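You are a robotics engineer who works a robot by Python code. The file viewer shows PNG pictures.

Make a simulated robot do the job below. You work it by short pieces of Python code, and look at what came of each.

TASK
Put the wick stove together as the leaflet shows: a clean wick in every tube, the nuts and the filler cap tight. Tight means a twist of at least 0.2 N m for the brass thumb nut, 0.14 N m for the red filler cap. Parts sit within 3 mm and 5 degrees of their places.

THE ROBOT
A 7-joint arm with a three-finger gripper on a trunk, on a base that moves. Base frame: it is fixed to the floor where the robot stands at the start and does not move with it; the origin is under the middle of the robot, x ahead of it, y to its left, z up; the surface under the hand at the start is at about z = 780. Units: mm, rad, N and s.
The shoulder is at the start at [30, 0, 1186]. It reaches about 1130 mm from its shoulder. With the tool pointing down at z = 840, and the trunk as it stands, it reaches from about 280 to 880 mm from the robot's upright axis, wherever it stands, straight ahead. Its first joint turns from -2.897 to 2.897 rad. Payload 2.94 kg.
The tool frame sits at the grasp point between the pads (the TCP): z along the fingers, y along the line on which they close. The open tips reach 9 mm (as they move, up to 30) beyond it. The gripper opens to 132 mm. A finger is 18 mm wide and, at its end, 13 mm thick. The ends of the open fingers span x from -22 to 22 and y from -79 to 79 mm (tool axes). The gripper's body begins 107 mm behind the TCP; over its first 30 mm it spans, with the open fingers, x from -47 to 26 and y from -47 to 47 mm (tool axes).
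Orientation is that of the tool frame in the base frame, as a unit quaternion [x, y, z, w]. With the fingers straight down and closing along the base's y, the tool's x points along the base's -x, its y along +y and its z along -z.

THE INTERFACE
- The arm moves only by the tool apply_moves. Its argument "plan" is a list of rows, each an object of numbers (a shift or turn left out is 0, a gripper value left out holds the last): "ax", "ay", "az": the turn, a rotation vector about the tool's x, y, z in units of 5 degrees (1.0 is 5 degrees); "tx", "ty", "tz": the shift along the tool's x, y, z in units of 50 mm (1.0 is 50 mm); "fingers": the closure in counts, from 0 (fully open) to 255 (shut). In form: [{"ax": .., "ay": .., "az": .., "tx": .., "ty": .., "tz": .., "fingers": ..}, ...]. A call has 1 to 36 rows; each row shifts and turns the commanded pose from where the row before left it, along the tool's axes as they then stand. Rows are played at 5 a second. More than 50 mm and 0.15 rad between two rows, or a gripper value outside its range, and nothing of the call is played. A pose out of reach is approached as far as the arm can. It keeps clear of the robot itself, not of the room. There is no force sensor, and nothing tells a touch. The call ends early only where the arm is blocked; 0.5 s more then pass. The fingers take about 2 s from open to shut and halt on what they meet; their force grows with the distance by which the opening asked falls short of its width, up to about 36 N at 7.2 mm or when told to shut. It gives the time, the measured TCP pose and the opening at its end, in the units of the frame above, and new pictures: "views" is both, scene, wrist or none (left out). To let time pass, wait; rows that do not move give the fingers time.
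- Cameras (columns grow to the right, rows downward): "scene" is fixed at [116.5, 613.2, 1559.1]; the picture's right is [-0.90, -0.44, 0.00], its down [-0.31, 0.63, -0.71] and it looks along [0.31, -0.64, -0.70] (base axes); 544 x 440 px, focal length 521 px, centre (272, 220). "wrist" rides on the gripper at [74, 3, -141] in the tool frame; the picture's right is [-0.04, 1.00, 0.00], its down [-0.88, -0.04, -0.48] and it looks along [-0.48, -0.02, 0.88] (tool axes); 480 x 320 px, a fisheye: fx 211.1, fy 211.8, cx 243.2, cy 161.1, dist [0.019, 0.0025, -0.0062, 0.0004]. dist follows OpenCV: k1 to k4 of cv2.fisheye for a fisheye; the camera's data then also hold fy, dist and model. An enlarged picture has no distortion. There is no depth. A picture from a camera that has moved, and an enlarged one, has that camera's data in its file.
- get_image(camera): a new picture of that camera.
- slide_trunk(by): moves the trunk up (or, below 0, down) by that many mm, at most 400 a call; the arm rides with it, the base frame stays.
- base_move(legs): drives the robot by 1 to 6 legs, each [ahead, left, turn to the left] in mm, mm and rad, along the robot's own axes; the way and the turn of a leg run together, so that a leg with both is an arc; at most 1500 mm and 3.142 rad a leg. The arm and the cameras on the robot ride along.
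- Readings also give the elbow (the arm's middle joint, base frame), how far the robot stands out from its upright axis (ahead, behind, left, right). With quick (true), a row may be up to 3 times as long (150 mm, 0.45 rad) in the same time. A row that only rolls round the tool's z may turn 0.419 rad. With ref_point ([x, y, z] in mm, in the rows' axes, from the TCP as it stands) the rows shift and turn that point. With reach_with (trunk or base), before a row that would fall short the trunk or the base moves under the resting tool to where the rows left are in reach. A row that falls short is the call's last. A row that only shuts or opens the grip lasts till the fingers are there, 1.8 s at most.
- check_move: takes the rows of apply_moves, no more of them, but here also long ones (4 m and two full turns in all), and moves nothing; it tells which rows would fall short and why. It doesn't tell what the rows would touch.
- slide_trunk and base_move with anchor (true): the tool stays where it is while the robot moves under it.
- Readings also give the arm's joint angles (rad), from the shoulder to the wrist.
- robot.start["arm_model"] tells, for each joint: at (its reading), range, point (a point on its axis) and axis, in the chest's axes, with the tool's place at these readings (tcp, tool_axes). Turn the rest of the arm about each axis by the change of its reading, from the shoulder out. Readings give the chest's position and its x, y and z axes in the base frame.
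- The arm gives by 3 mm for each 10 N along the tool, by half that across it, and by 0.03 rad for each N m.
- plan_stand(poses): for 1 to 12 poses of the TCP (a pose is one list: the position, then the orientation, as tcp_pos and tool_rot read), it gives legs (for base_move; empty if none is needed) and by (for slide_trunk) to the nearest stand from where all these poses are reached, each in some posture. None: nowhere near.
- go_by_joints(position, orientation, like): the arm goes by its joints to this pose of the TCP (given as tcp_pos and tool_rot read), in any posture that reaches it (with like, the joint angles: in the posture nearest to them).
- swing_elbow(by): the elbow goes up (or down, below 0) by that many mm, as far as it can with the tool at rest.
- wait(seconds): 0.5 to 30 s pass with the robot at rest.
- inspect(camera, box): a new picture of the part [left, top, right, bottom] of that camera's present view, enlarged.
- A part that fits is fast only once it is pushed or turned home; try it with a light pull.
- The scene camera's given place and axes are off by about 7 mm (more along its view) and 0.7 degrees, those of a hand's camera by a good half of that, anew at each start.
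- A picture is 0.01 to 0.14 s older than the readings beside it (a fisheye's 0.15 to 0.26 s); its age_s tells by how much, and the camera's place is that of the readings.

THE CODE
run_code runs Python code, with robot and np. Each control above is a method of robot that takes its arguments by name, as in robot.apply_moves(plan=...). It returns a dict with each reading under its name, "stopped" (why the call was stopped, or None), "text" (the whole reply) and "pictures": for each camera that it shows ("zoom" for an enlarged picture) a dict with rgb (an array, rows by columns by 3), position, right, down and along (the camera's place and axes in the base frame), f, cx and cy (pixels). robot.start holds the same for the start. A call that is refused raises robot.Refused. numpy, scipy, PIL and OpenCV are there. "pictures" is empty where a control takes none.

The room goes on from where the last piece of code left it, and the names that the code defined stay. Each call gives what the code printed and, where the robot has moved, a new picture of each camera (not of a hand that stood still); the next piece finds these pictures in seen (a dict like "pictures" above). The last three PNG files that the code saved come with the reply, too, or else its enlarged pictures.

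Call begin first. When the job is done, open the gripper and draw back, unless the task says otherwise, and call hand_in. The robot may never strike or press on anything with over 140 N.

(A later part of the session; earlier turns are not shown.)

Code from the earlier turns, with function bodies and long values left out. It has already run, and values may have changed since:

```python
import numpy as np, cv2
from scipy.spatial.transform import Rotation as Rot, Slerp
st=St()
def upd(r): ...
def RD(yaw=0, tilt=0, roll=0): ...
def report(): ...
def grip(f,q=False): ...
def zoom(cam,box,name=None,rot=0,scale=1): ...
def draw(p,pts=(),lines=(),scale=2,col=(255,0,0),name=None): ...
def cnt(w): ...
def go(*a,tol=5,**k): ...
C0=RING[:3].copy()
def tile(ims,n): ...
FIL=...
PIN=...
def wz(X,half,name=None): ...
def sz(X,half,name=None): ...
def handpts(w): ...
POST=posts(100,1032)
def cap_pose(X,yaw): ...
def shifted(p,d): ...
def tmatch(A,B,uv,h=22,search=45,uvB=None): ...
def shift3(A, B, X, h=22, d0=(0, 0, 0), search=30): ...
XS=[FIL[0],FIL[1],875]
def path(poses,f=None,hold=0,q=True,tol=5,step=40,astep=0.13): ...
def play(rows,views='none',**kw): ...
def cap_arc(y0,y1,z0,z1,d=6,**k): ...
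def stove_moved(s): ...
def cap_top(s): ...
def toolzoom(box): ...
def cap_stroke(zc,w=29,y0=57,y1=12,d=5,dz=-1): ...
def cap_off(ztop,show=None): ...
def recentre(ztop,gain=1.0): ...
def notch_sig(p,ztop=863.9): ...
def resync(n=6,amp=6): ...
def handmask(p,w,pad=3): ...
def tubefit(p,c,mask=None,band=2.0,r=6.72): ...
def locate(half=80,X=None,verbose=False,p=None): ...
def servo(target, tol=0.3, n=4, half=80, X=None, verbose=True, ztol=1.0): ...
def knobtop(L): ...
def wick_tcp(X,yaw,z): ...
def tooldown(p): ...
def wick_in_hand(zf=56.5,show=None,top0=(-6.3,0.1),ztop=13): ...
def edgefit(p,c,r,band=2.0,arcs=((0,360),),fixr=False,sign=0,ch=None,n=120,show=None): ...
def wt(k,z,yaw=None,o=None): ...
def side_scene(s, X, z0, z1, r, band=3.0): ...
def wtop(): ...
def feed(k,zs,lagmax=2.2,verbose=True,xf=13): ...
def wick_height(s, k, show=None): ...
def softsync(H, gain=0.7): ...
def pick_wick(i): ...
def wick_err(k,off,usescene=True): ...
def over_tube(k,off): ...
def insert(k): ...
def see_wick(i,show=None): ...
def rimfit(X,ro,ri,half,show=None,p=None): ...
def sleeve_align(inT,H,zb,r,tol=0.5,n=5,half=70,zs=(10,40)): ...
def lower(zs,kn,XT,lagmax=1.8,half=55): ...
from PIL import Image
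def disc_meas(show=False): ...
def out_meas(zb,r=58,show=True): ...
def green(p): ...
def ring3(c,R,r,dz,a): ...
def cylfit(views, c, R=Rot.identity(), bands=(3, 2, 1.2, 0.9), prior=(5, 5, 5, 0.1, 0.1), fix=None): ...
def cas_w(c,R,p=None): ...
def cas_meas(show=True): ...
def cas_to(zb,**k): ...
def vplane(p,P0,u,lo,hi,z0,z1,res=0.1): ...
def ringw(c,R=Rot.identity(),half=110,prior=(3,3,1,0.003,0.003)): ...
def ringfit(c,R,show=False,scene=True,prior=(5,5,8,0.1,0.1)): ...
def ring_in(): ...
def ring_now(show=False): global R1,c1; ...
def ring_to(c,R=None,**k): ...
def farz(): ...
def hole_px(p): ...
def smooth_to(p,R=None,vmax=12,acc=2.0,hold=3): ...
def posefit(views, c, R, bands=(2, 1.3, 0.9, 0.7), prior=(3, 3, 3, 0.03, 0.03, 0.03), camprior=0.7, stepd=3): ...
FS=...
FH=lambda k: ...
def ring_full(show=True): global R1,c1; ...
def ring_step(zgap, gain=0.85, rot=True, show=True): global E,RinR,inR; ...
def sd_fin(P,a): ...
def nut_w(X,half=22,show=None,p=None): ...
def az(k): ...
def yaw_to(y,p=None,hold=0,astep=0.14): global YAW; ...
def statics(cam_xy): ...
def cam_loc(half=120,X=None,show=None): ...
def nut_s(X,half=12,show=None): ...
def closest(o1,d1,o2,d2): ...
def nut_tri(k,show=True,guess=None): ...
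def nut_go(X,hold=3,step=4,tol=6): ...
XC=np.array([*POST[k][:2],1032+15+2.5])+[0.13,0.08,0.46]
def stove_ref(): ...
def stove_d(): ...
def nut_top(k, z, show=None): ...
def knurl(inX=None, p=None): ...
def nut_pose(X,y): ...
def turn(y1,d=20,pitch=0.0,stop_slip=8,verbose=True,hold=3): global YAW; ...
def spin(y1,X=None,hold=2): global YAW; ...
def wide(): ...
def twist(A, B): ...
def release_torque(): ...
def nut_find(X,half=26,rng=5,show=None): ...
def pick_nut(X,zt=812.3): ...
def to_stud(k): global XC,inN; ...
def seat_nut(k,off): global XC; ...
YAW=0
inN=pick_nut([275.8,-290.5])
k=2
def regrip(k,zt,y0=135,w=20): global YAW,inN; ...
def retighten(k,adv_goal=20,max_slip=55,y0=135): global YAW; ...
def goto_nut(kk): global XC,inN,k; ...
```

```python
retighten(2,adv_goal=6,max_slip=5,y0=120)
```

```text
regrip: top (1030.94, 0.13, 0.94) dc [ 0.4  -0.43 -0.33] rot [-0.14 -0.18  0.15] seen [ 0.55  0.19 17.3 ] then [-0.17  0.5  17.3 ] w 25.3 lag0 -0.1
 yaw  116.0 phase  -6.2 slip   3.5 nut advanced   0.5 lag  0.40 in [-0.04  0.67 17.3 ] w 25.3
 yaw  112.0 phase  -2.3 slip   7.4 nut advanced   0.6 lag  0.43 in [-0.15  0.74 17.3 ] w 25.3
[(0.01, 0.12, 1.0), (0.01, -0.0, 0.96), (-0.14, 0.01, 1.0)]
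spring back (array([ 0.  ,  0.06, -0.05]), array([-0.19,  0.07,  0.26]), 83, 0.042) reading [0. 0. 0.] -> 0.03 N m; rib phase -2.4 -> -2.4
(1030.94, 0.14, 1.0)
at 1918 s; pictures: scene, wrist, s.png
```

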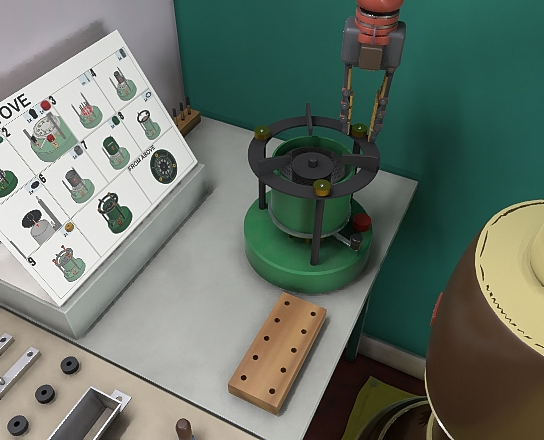

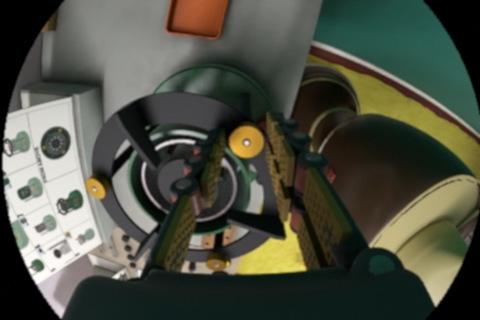

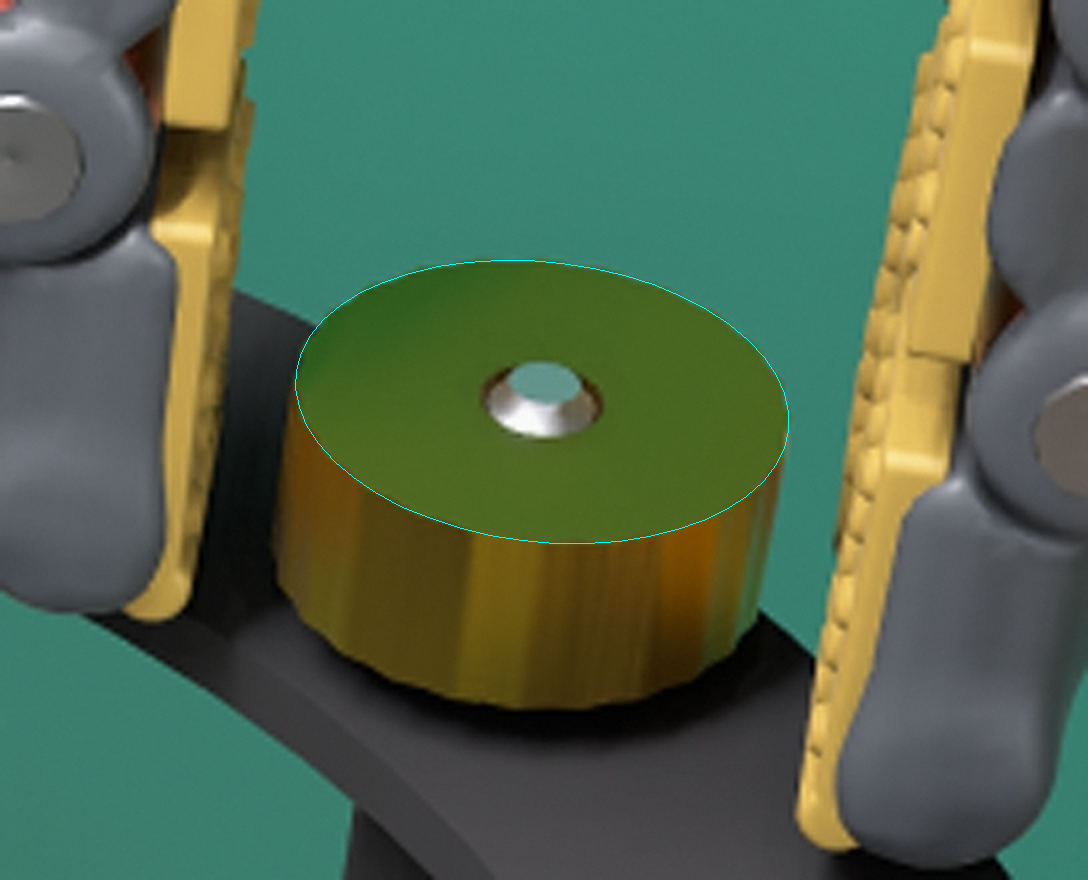

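```python
regrip(2,1031.0,y0=125,w=8)
def lagz(): return round(float(np.degrees((st.R*st.cR.inv()).as_rotvec())[2]),2)
def step(d,hold):
    global YAW
    path([nut_pose(XC,YAW-d)],hold=hold,tol=8);YAW-=d
P=[wide()];log=[('gripped',lagz(),knurl()[0])];cum=0;cmd=0
def rec(name,d=0):
    global cum,cmd
    P.append(wide());tw=twist(P[-2],P[-1]);cum+=tw[0][2];cmd-=d
    print(f'{name:22s} t {st.t} true turn {cum:6.2f} asked {cmd:5.1f} behind {cum-cmd:5.2f} | reading lag {lagz():5.2f} rib {knurl()[0]:5.1f} n {tw[2]} res {tw[3]}')
print(log)
step(2,3);rec('step 2',2)
step(2,3);rec('step 2',2)
play([{'tx':0}]*2);rec('2 still rows')
upd(robot.wait(seconds=1.5));rec('wait')
step(2,3);rec('step 2',2)
grip(cnt(35),q=True);play([{'tx':0}]*3);rec('released')
step(2,3);rec('free step 2',2)
step(2,3);rec('free step 2',2)
pw=wz(st.cp+st.cR.apply(inN),22,'w.png')
```

```text
regrip: top (1030.94, 0.14, 1.0) dc [-0.1   0.22  0.33] rot [0.16 0.02 0.06] seen [ 0.65 -0.11 17.3 ] then [-0.97  0.26 17.3 ] w 25.8 lag0 -0.18
[('gripped', -0.18, np.float64(-0.38674631011589095))]
step 2                 t 1926.8 true turn  -1.18 asked  -2.0 behind  0.82 | reading lag  0.54 rib   0.7 n 78 res 0.196
step 2                 t 1927.7 true turn  -3.76 asked  -4.0 behind  0.24 | reading lag  0.18 rib   2.4 n 86 res 0.349
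2 still rows           t 1928.2 true turn  -3.76 asked  -4.0 behind  0.24 | reading lag  0.18 rib   2.4 n 66 res 0.017
wait                   t 1929.7 true turn  -3.80 asked  -4.0 behind  0.20 | reading lag  0.18 rib   2.4 n 73 res 0.026
step 2                 t 1930.8 true turn  -5.50 asked  -6.0 behind  0.50 | reading lag  0.33 rib   4.4 n 65 res 0.241
released               t 1932.4 true turn  -6.05 asked  -6.0 behind -0.05 | reading lag -0.24 rib   4.4 n 71 res 0.052
free step 2            t 1933.3 true turn  -7.47 asked  -8.0 behind  0.53 | reading lag  0.23 rib   6.4 n 88 res 0.259
free step 2            t 1934.2 true turn  -9.37 asked -10.0 behind  0.63 | reading lag  0.16 rib  -6.7 n 97 res 0.293
at 1934 s; pictures: scene, wrist, w.png
```

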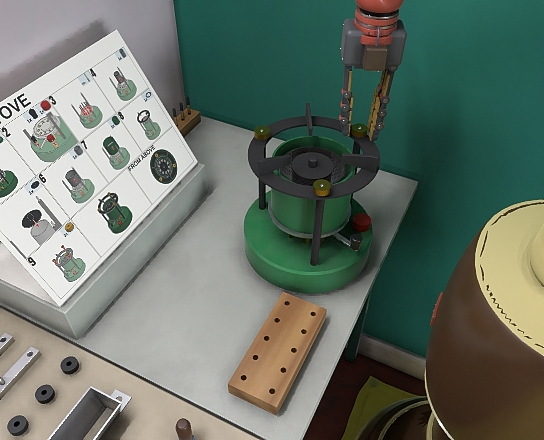

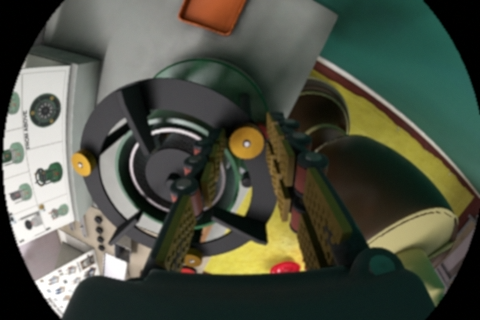

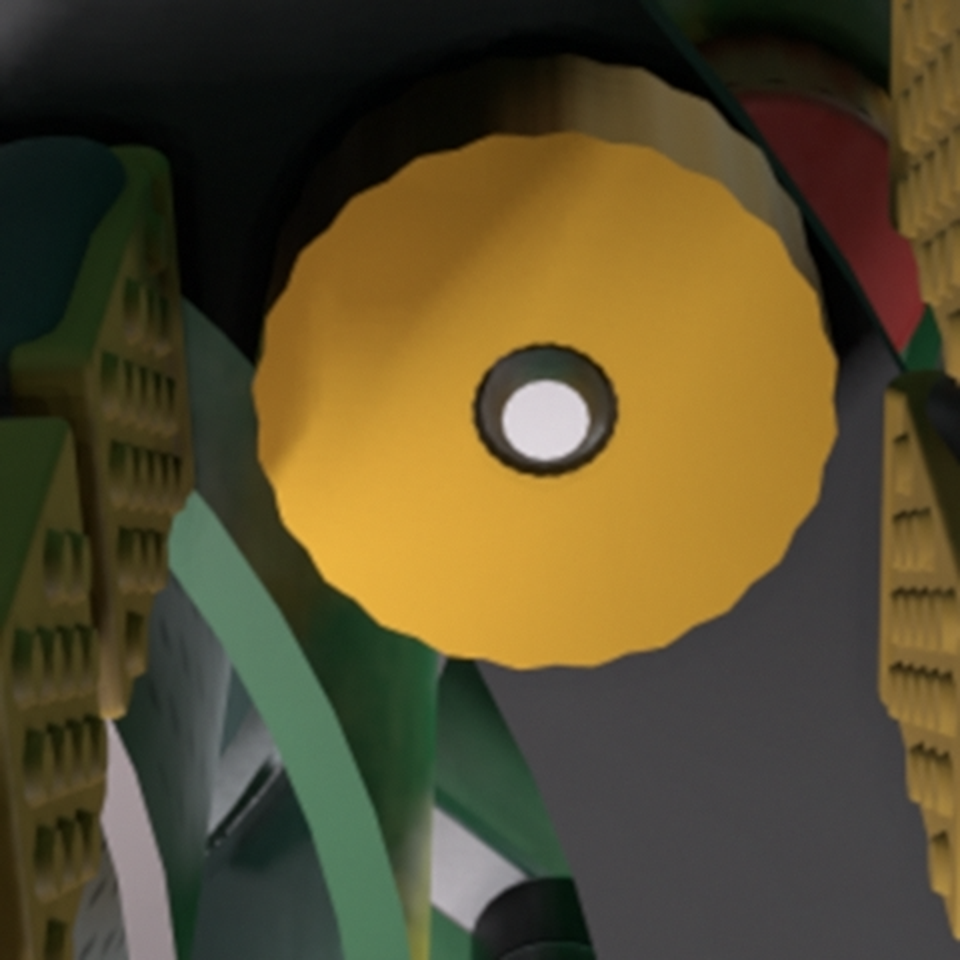

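```python
P=[wide()];cum=0;cmd=0
for d in (-2,-2,2,2):
    step(d,3);rec(f'free step {d}',d)
grip(cnt(40),q=True);play([{'tx':0}]*3);rec('fingers only')
for d in (-2,-2,2,2):
    step(d,3);rec(f'free step {d}',d)
upd(robot.wait(seconds=2));rec('wait')
grip(cnt(34),q=True);play([{'tx':0}]*3);rec('fingers only')
for d in (0.5,0.5,-0.5,-0.5,-0.5,0.5,0.5):
    step(d,3);rec(f'free step {d}',d)
pw=wz(st.cp+st.cR.apply(inN),22,'w.png')
```

```text
free step -2           t 1935.1 true turn   1.47 asked   2.0 behind -0.53 | reading lag -0.34 rib   6.3 n 84 res 0.206
free step -2           t 1936.0 true turn   3.53 asked   4.0 behind -0.47 | reading lag -0.34 rib   4.2 n 87 res 0.319
free step 2            t 1936.9 true turn   2.08 asked   2.0 behind  0.08 | reading lag  0.23 rib   6.3 n 88 res 0.26
free step 2            t 1937.9 true turn   0.03 asked   0.0 behind  0.03 | reading lag  0.07 rib  -6.8 n 88 res 0.319
fingers only           t 1939.4 true turn   0.04 asked   0.0 behind  0.04 | reading lag  0.07 rib  -6.7 n 92 res 0.031
free step -2           t 1940.3 true turn   1.85 asked   2.0 behind -0.15 | reading lag -0.09 rib   6.4 n 92 res 0.22
free step -2           t 1941.2 true turn   3.86 asked   4.0 behind -0.14 | reading lag -0.18 rib   4.3 n 103 res 0.337
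free step 2            t 1942.1 true turn   2.18 asked   2.0 behind  0.18 | reading lag  0.23 rib   6.3 n 98 res 0.261
free step 2            t 1943.0 true turn   0.17 asked   0.0 behind  0.17 | reading lag  0.16 rib  -6.7 n 98 res 0.294
wait                   t 1945.0 true turn   0.18 asked   0.0 behind  0.18 | reading lag  0.16 rib  -6.8 n 94 res 0.02
fingers only           t 1947.2 true turn   0.05 asked   0.0 behind  0.05 | reading lag  0.07 rib  -6.7 n 91 res 0.119
free step 0.5          t 1948.1 true turn  -0.41 asked  -0.5 behind  0.09 | reading lag  0.15 rib  -6.2 n 88 res 0.17
free step 0.5          t 1949.0 true turn  -0.89 asked  -1.0 behind  0.11 | reading lag  0.08 rib  -5.8 n 90 res 0.094
free step -0.5         t 1949.9 true turn  -0.40 asked  -0.5 behind  0.10 | reading lag  0.15 rib  -6.3 n 93 res 0.104
free step -0.5         t 1950.8 true turn   0.13 asked   0.0 behind  0.13 | reading lag  0.16 rib  -6.9 n 87 res 0.112
free step -0.5         t 1951.7 true turn   0.59 asked   0.5 behind  0.09 | reading lag  0.08 rib  -7.2 n 94 res 0.164
free step 0.5          t 1952.6 true turn   0.08 asked   0.0 behind  0.08 | reading lag  0.07 rib  -6.7 n 88 res 0.113
free step 0.5          t 1953.5 true turn  -0.42 asked  -0.5 behind  0.08 | reading lag  0.15 rib  -6.3 n 91 res 0.091
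at 1954 s; pictures: scene, wrist, w.png
```

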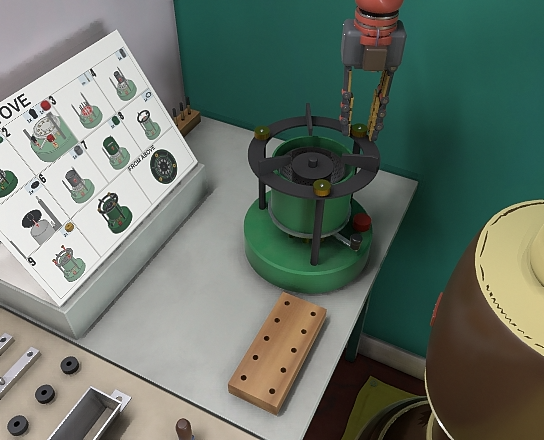

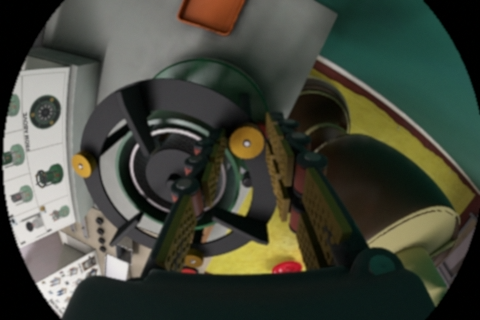

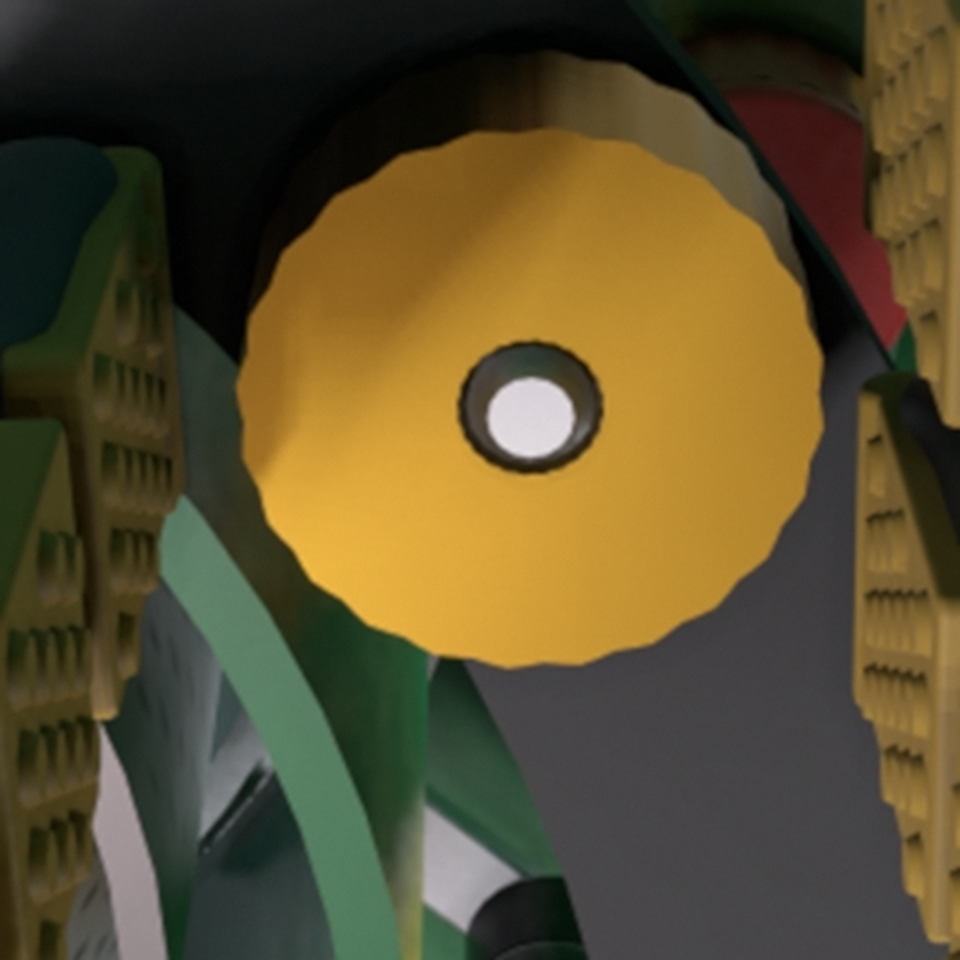

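```python
spin(az(k),hold=2)
XC[:2]=POST[k][:2];XC[2]=1035.6;nut_go(XC)
X,r,q=nut_find([*POST[k][:2],1031.0]);e=X-POST[k];print(e,r,q)
XC[:2]+=0.7*e[:2];nut_go(XC)
grip(cnt(8),q=True);play([{'tx':0}]*2)
kn=st.cp+st.cR.apply([-9,-22,4]);kn2=st.cp+st.cR.apply([-22,22,4])
sA=sz(st.cp+[0,0,-15],24);z00=st.cp[2];r00=st.p[2];draw(sA,pts=[kn,kn2],name='s0.png')
for dz in (1.5,3,4.5,6,7.5,9,10.5,12):
    go([st.cp[0],st.cp[1],z00-dz],hold=3,q=True,tol=15)
    s=sz(np.array([*st.cp[:2],z00-15]),24);d1,s1=shift3(sA,s,kn,h=40,search=90);d2,s2=shift3(sA,s,kn2,h=40,search=90)
    mv=-(d1[1]+d2[1])/2;give=dz+(st.p[2]-r00)
    print(f'asked {dz:4.1f} fingers slid {-d1[1]:.2f} {-d2[1]:.2f} ({s1},{s2}) | give by reading {give:.1f} by camera {dz-mv:.1f} mm -> {give/0.3:.0f} N  w {st.w} stove {stove_d()[0]}')
    if mv>3.2: break
go([st.cp[0],st.cp[1],z00-mv],hold=1,q=True,tol=15);grip(cnt(35),q=True);draw(s,name='s.png');report()
```

```text
[-0.21  0.31 -1.  ] 13.58 1.0
asked  1.5 fingers slid -0.01 -0.01 (1.0,1.0) | give by reading 1.5 by camera 1.5 mm -> 5 N  w 25.7 stove (0.01, 0.13, 1.0)
asked  3.0 fingers slid -0.03 -0.02 (1.0,1.0) | give by reading 3.0 by camera 3.0 mm -> 10 N  w 25.7 stove (0.01, 0.13, 1.0)
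asked  4.5 fingers slid -0.04 -0.03 (1.0,0.99) | give by reading 4.5 by camera 4.5 mm -> 15 N  w 25.7 stove (0.01, 0.13, 1.0)
asked  6.0 fingers slid -0.03 -0.03 (1.0,0.99) | give by reading 6.0 by camera 6.0 mm -> 20 N  w 25.7 stove (0.01, 0.13, 1.0)
asked  7.5 fingers slid 0.05 0.04 (0.99,0.99) | give by reading 7.4 by camera 7.5 mm -> 25 N  w 25.7 stove (0.01, 0.13, 1.0)
asked  9.0 fingers slid 0.37 0.38 (0.99,0.99) | give by reading 8.5 by camera 8.6 mm -> 28 N  w 25.7 stove (0.01, 0.13, 1.0)
asked 10.5 fingers slid 1.34 1.42 (0.99,0.99) | give by reading 9.7 by camera 9.1 mm -> 32 N  w 25.7 stove (0.01, 0.13, 1.0)
asked 12.0 fingers slid 2.81 2.92 (0.99,0.98) | give by reading 9.6 by camera 9.1 mm -> 32 N  w 25.7 stove (0.01, 0.13, 1.0)
t=1966.6 p=[ 313.1 -146.2 1050.7] err=[ 0.51 -0.56  0.66] rerr=[-0.09  0.07 -0.1 ] w=34.4 q=[ 0.36 -0.13  0.57  1.95 -0.    0.75 -2.17] stop=None
at 1967 s; pictures: scene, wrist, s0.png, s.png
```

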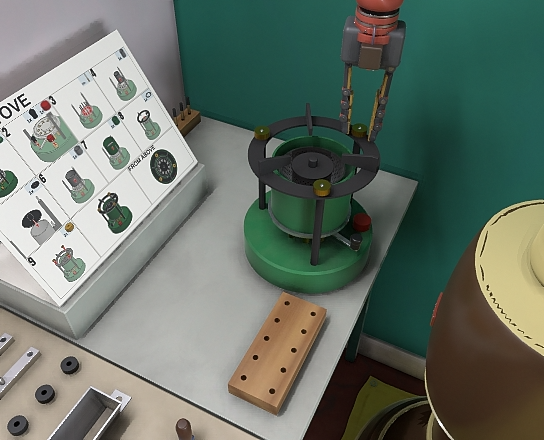

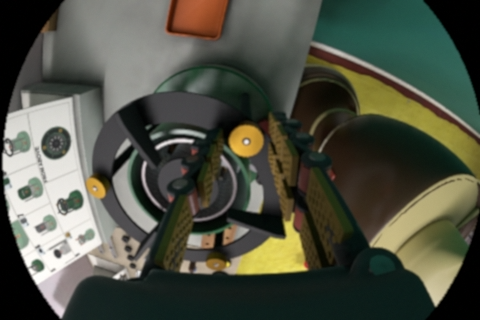

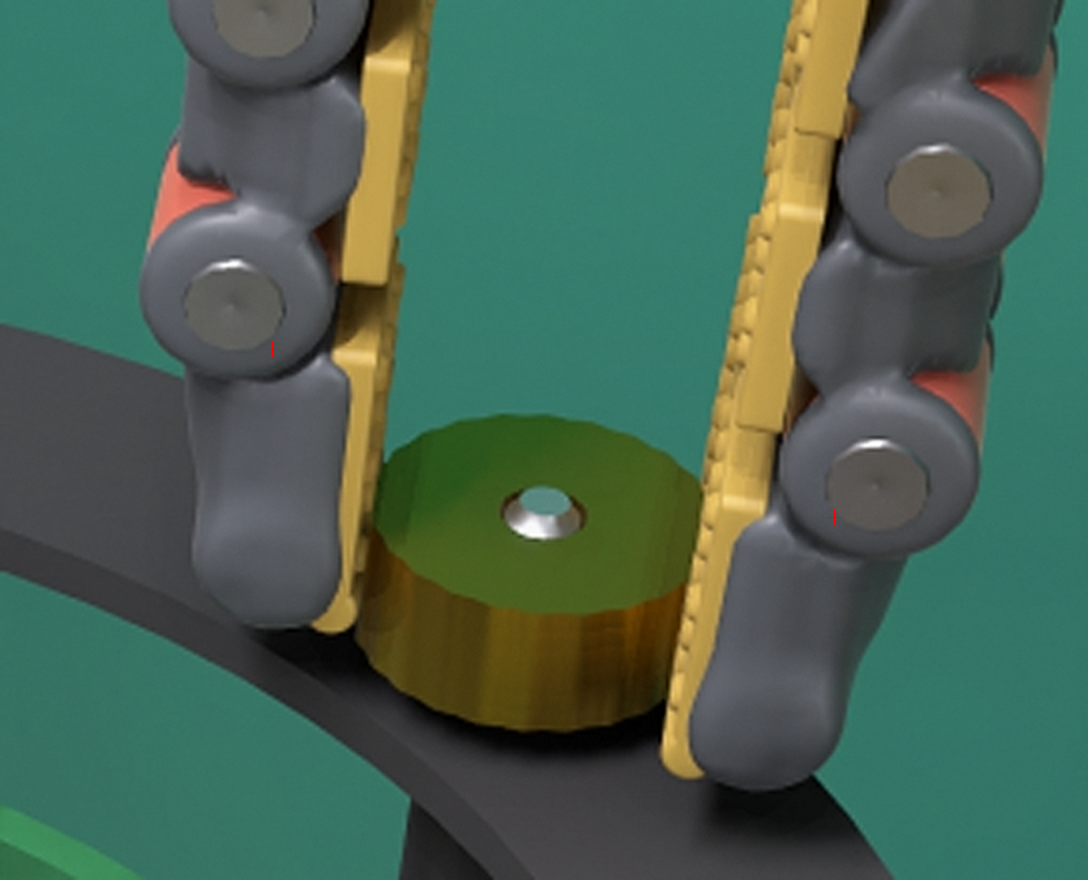

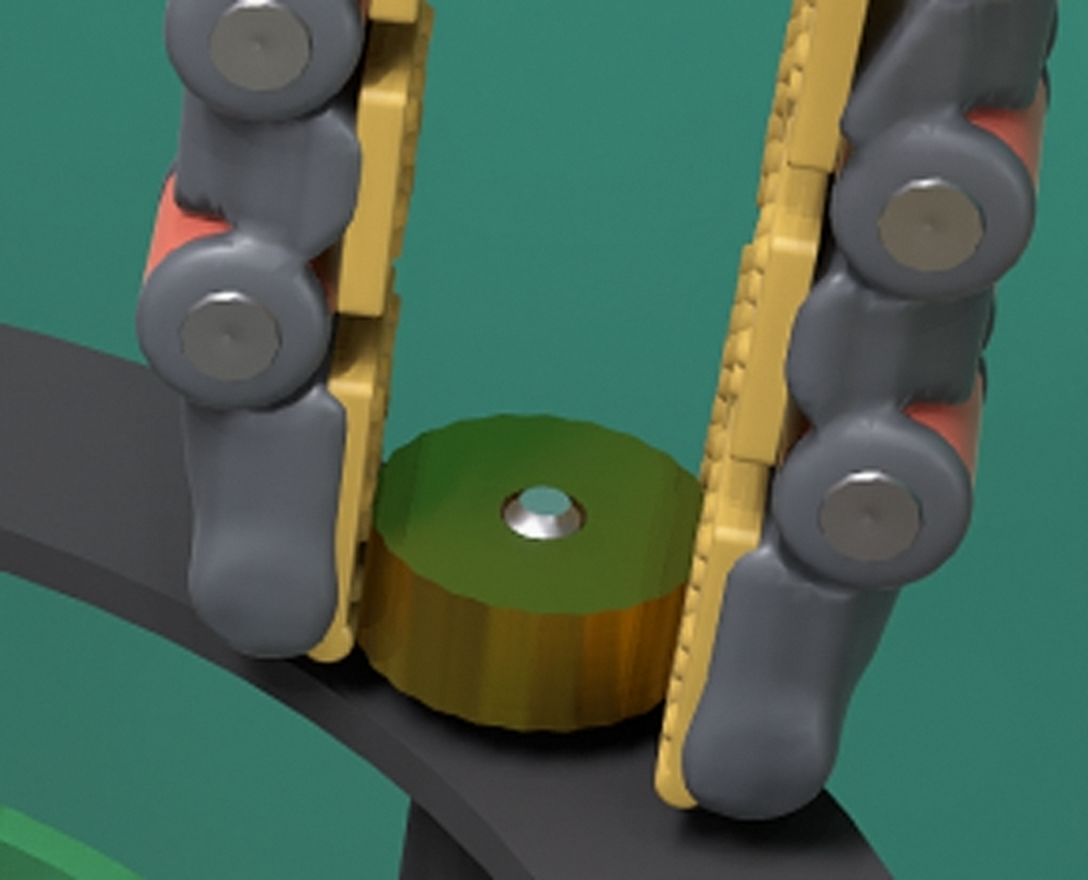

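```python
go([st.cp[0],st.cp[1],1125],step=15,q=True)
yaw_to(0,[C0[0]+60,C0[1],1150]);go(st.cp,RD(0),f=0,q=True);resync()
go([C0[0]+74,C0[1],1135],hold=5)
p=wz([*C0[:2],960],75,'w.png')
p2=wz([*C0[:2],920],36)
im=Image.fromarray(np.clip(255*(p2['rgb']/255.)**0.55,0,255).astype(np.uint8)).resize((960,960),Image.LANCZOS);im.save('w2.png')
s=sz(C0+[0,0,20],105,'s.png')
print([nut_top(j,1031) for j in range(3)],stove_d())
```

```text
resync [0.24 0.29 0.35] [ 0.06 -0.02 -0.23]
t=1979.1 p=[ 437.9  -59.8 1135. ] err=[ 1.2 -0.4  0. ] rerr=[0.11 0.   0.34] w=132.3 q=[ 0.12  0.04  0.43  1.67  0.    1.   -0.12] stop=None
[(1030.99, -0.05, 0.96), (1030.7, 0.0, 0.96), (1030.94, 0.14, 1.0)] [(0.01, 0.13, 1.0), (-0.01, 0.01, 0.92), (-0.14, 0.02, 1.0)]
at 1979 s; pictures: scene, wrist, w.png, w2.png, s.png
```

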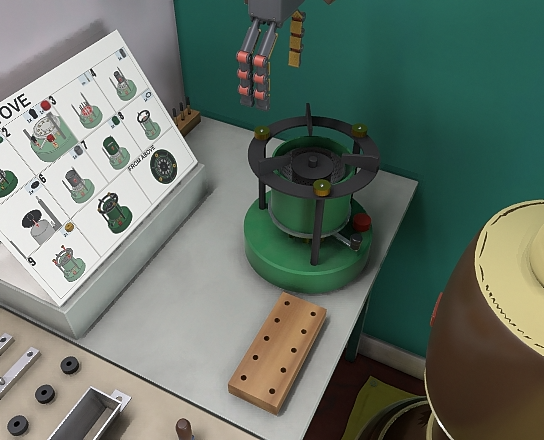

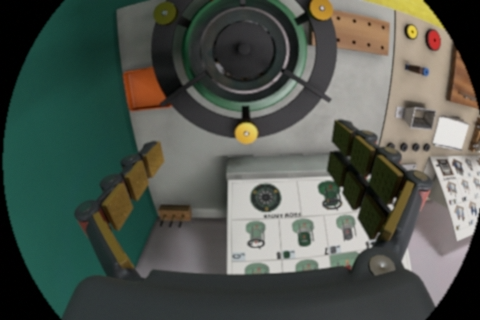

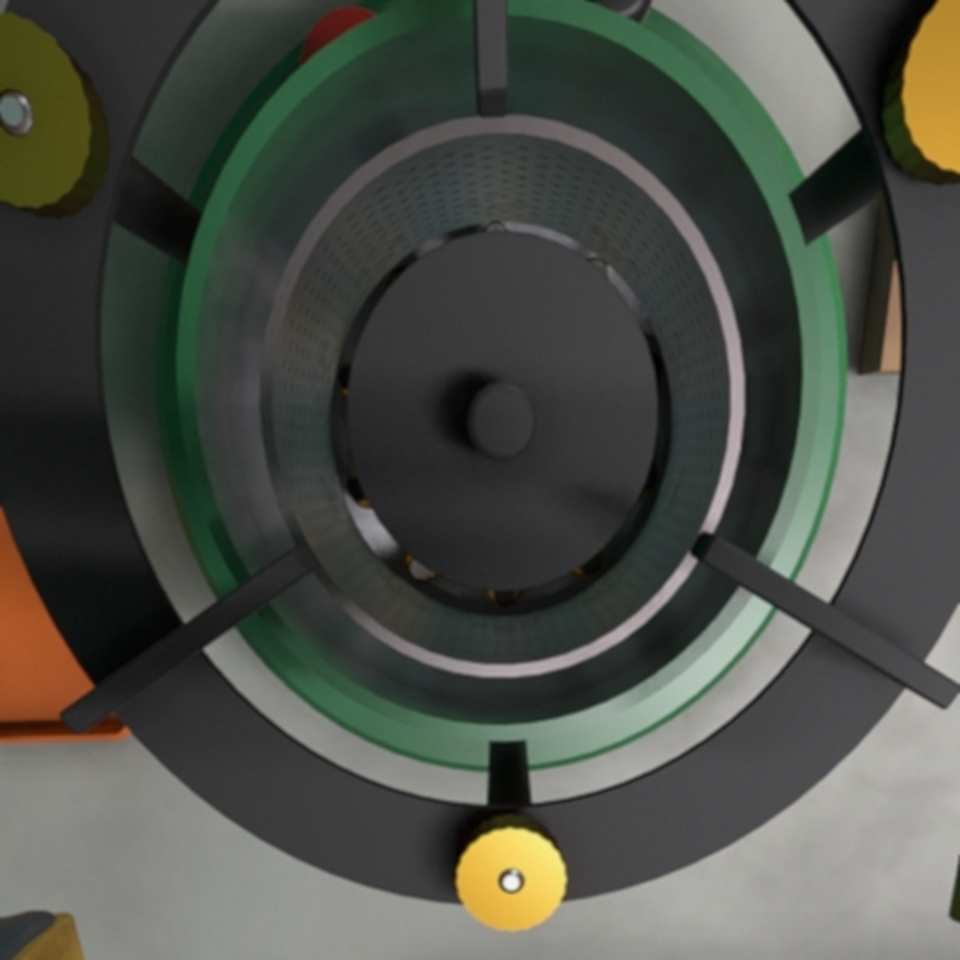

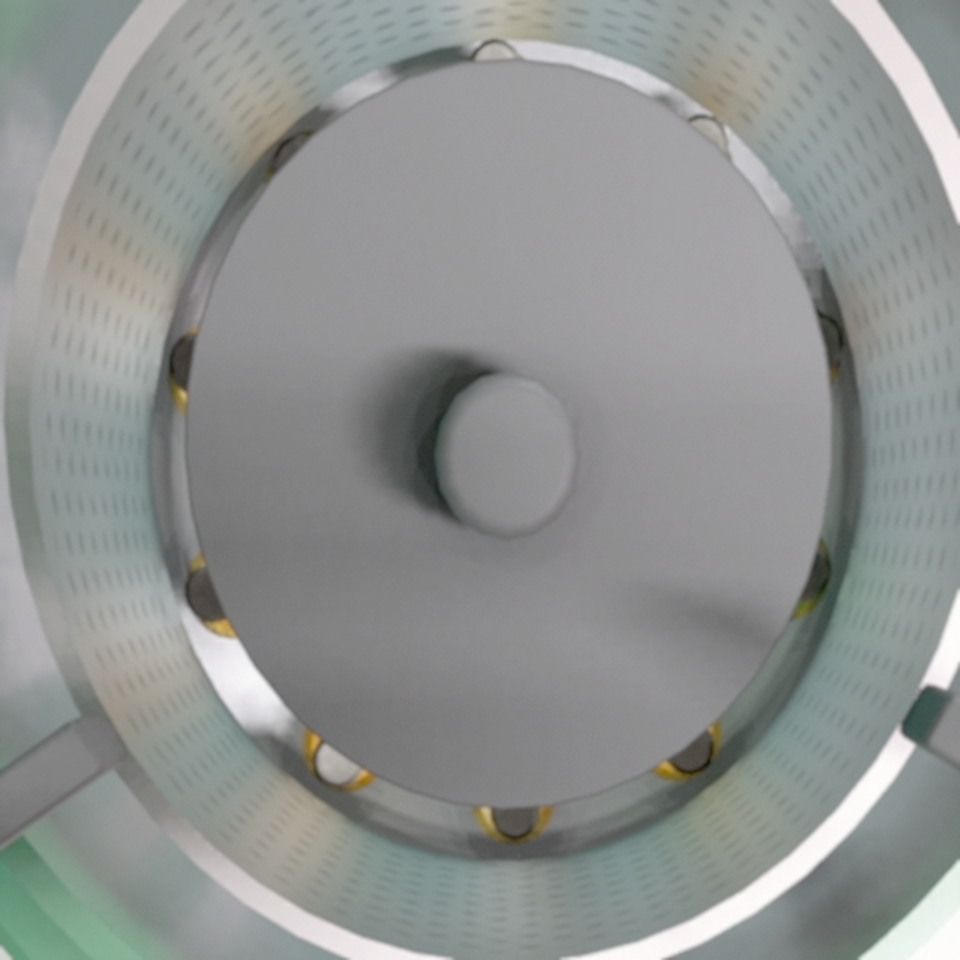

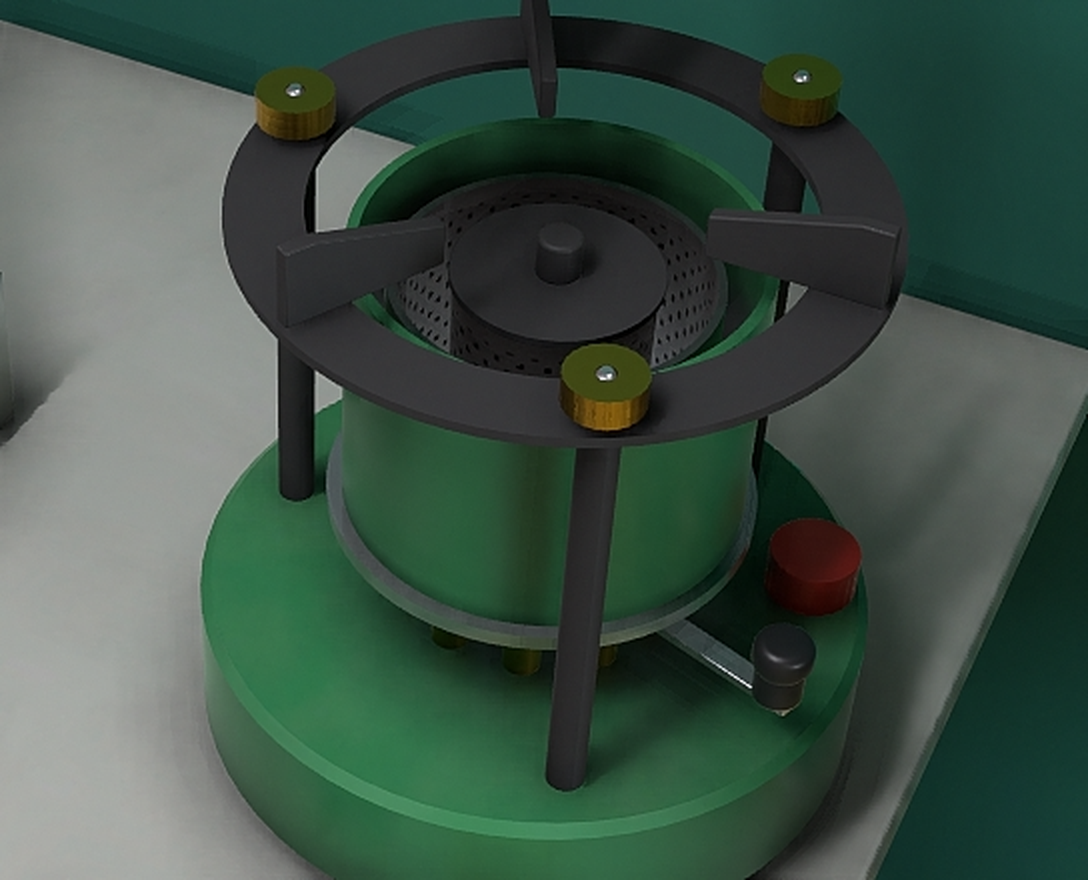

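```python
go([st.cp[0],st.cp[1],1180],step=25,q=True)
go([430,200,1200],step=30,hold=3)
s=sz(C0+[0,0,110],70)
print('casing',edgefit(s,[*C0[:2],1000],73,band=1.8,arcs=((-100,-68),(-50,-10)),fixr=True),edgefit(s,[*C0[:2],892],73,band=1.8,arcs=((35,105),(130,185)),fixr=True))
print('sleeve',edgefit(s,[363.4,-59,987],58,band=1.5,arcs=((-140,-20),),fixr=True))
print('spreader',edgefit(s,[362.8,-59.2,989.8],37,band=1.5,arcs=((-160,15),(175,215)),fixr=True))
c1,R1,dc,inl=posefit([(sz([*C0[:2],1016],75),FS,0)],np.array([*C0[:2],1016.]),Rot.identity());print('ring',c1,np.degrees(R1.as_rotvec()))
print('cap top',cap_top(sz(XS,45)))
now=robot.get_image(camera='scene')['pictures']['scene']['rgb'];first=robot.start['pictures']['scene']['rgb']
tile([Image.fromarray(first).resize((816,660),Image.LANCZOS),Image.fromarray(now).resize((816,660),Image.LANCZOS)],2).save('cmp.png')
zoom('scene',[0,60,210,310],'l.png',0,2)
sz(np.array([*PIN[:2],875])*0.5+np.array([*FIL[:2],860])*0.5,28,'k.png');
```

```text
t=1983.2 p=[ 429.6  199.8 1198.9] err=[-0.4 -0.2 -1.1] rerr=[-0.34  0.    0.34] w=132.3 q=[-0.37  0.08  0.36  1.54 -0.01  1.16  0.37] stop=None
casing (array([ 362.4 ,  -60.01, 1000.  ]), 73.0, 0.92) (array([361.98, -59.41, 892.  ]), 73.0, 0.12)
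sleeve (array([363.69, -59.28, 987.  ]), 58.0, 0.9)
spreader (array([362.84, -59.3 , 989.8 ]), 37.0, 0.64)
ring [ 362.84  -59.44 1016.07] [-0.06 -0.04  0.  ]
cap top (array([ 268.52, -101.13,  862.82]), 1.0)
at 1983 s; pictures: scene, wrist, cmp.png, l.png, k.png
```

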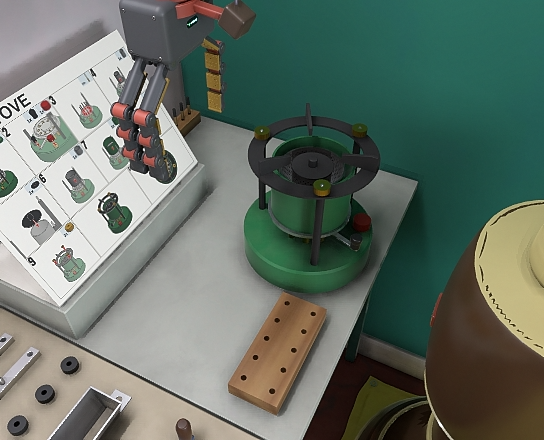

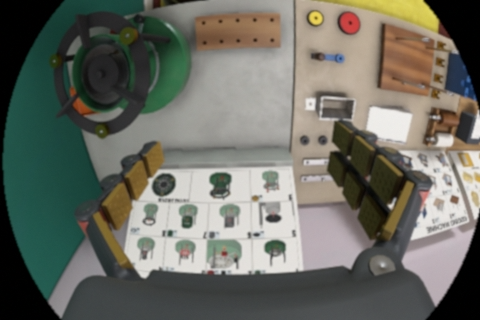

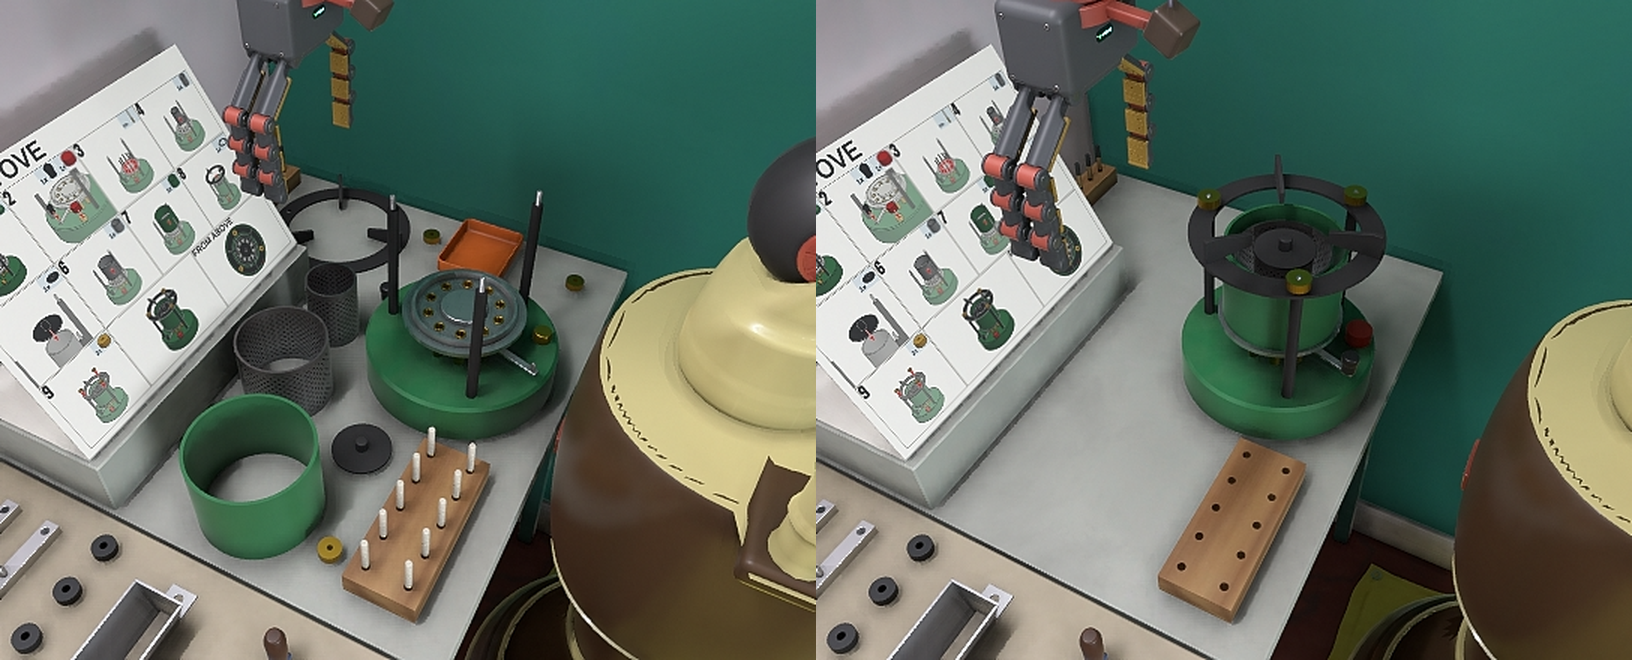

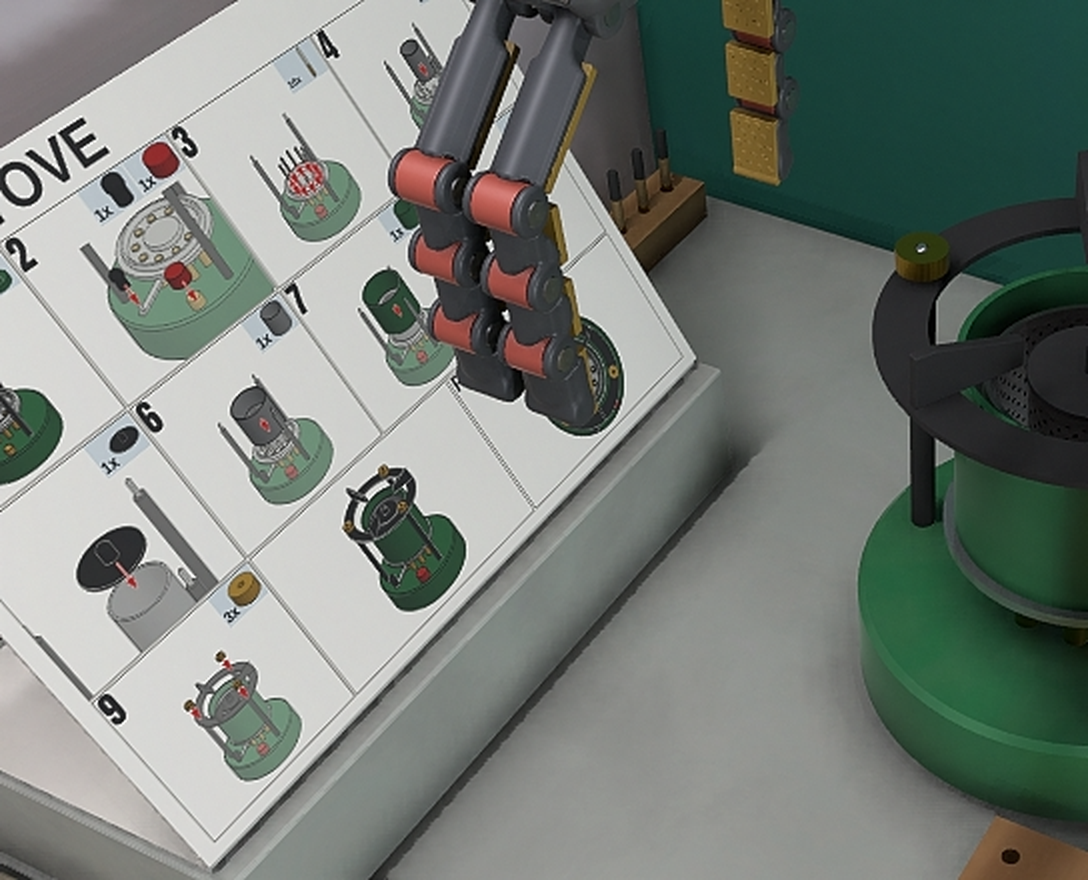

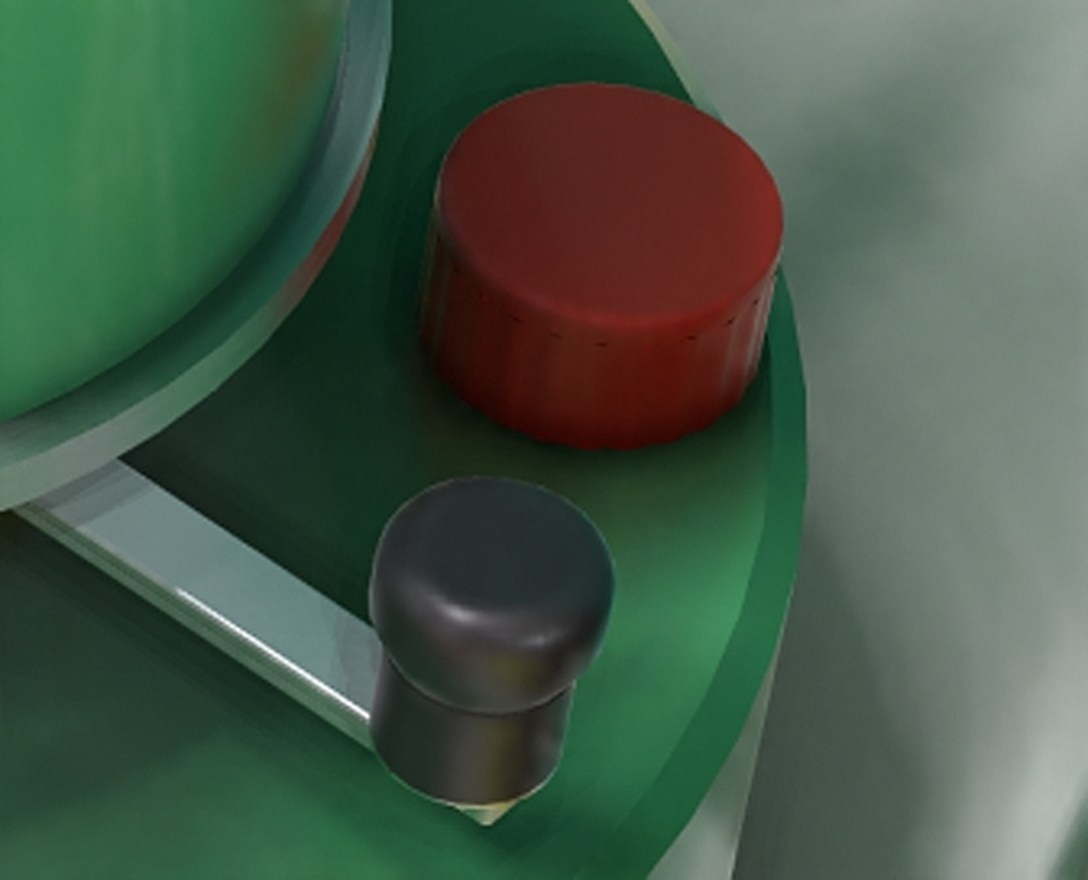

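Request:
hand_in()

```text
Handed in.
```

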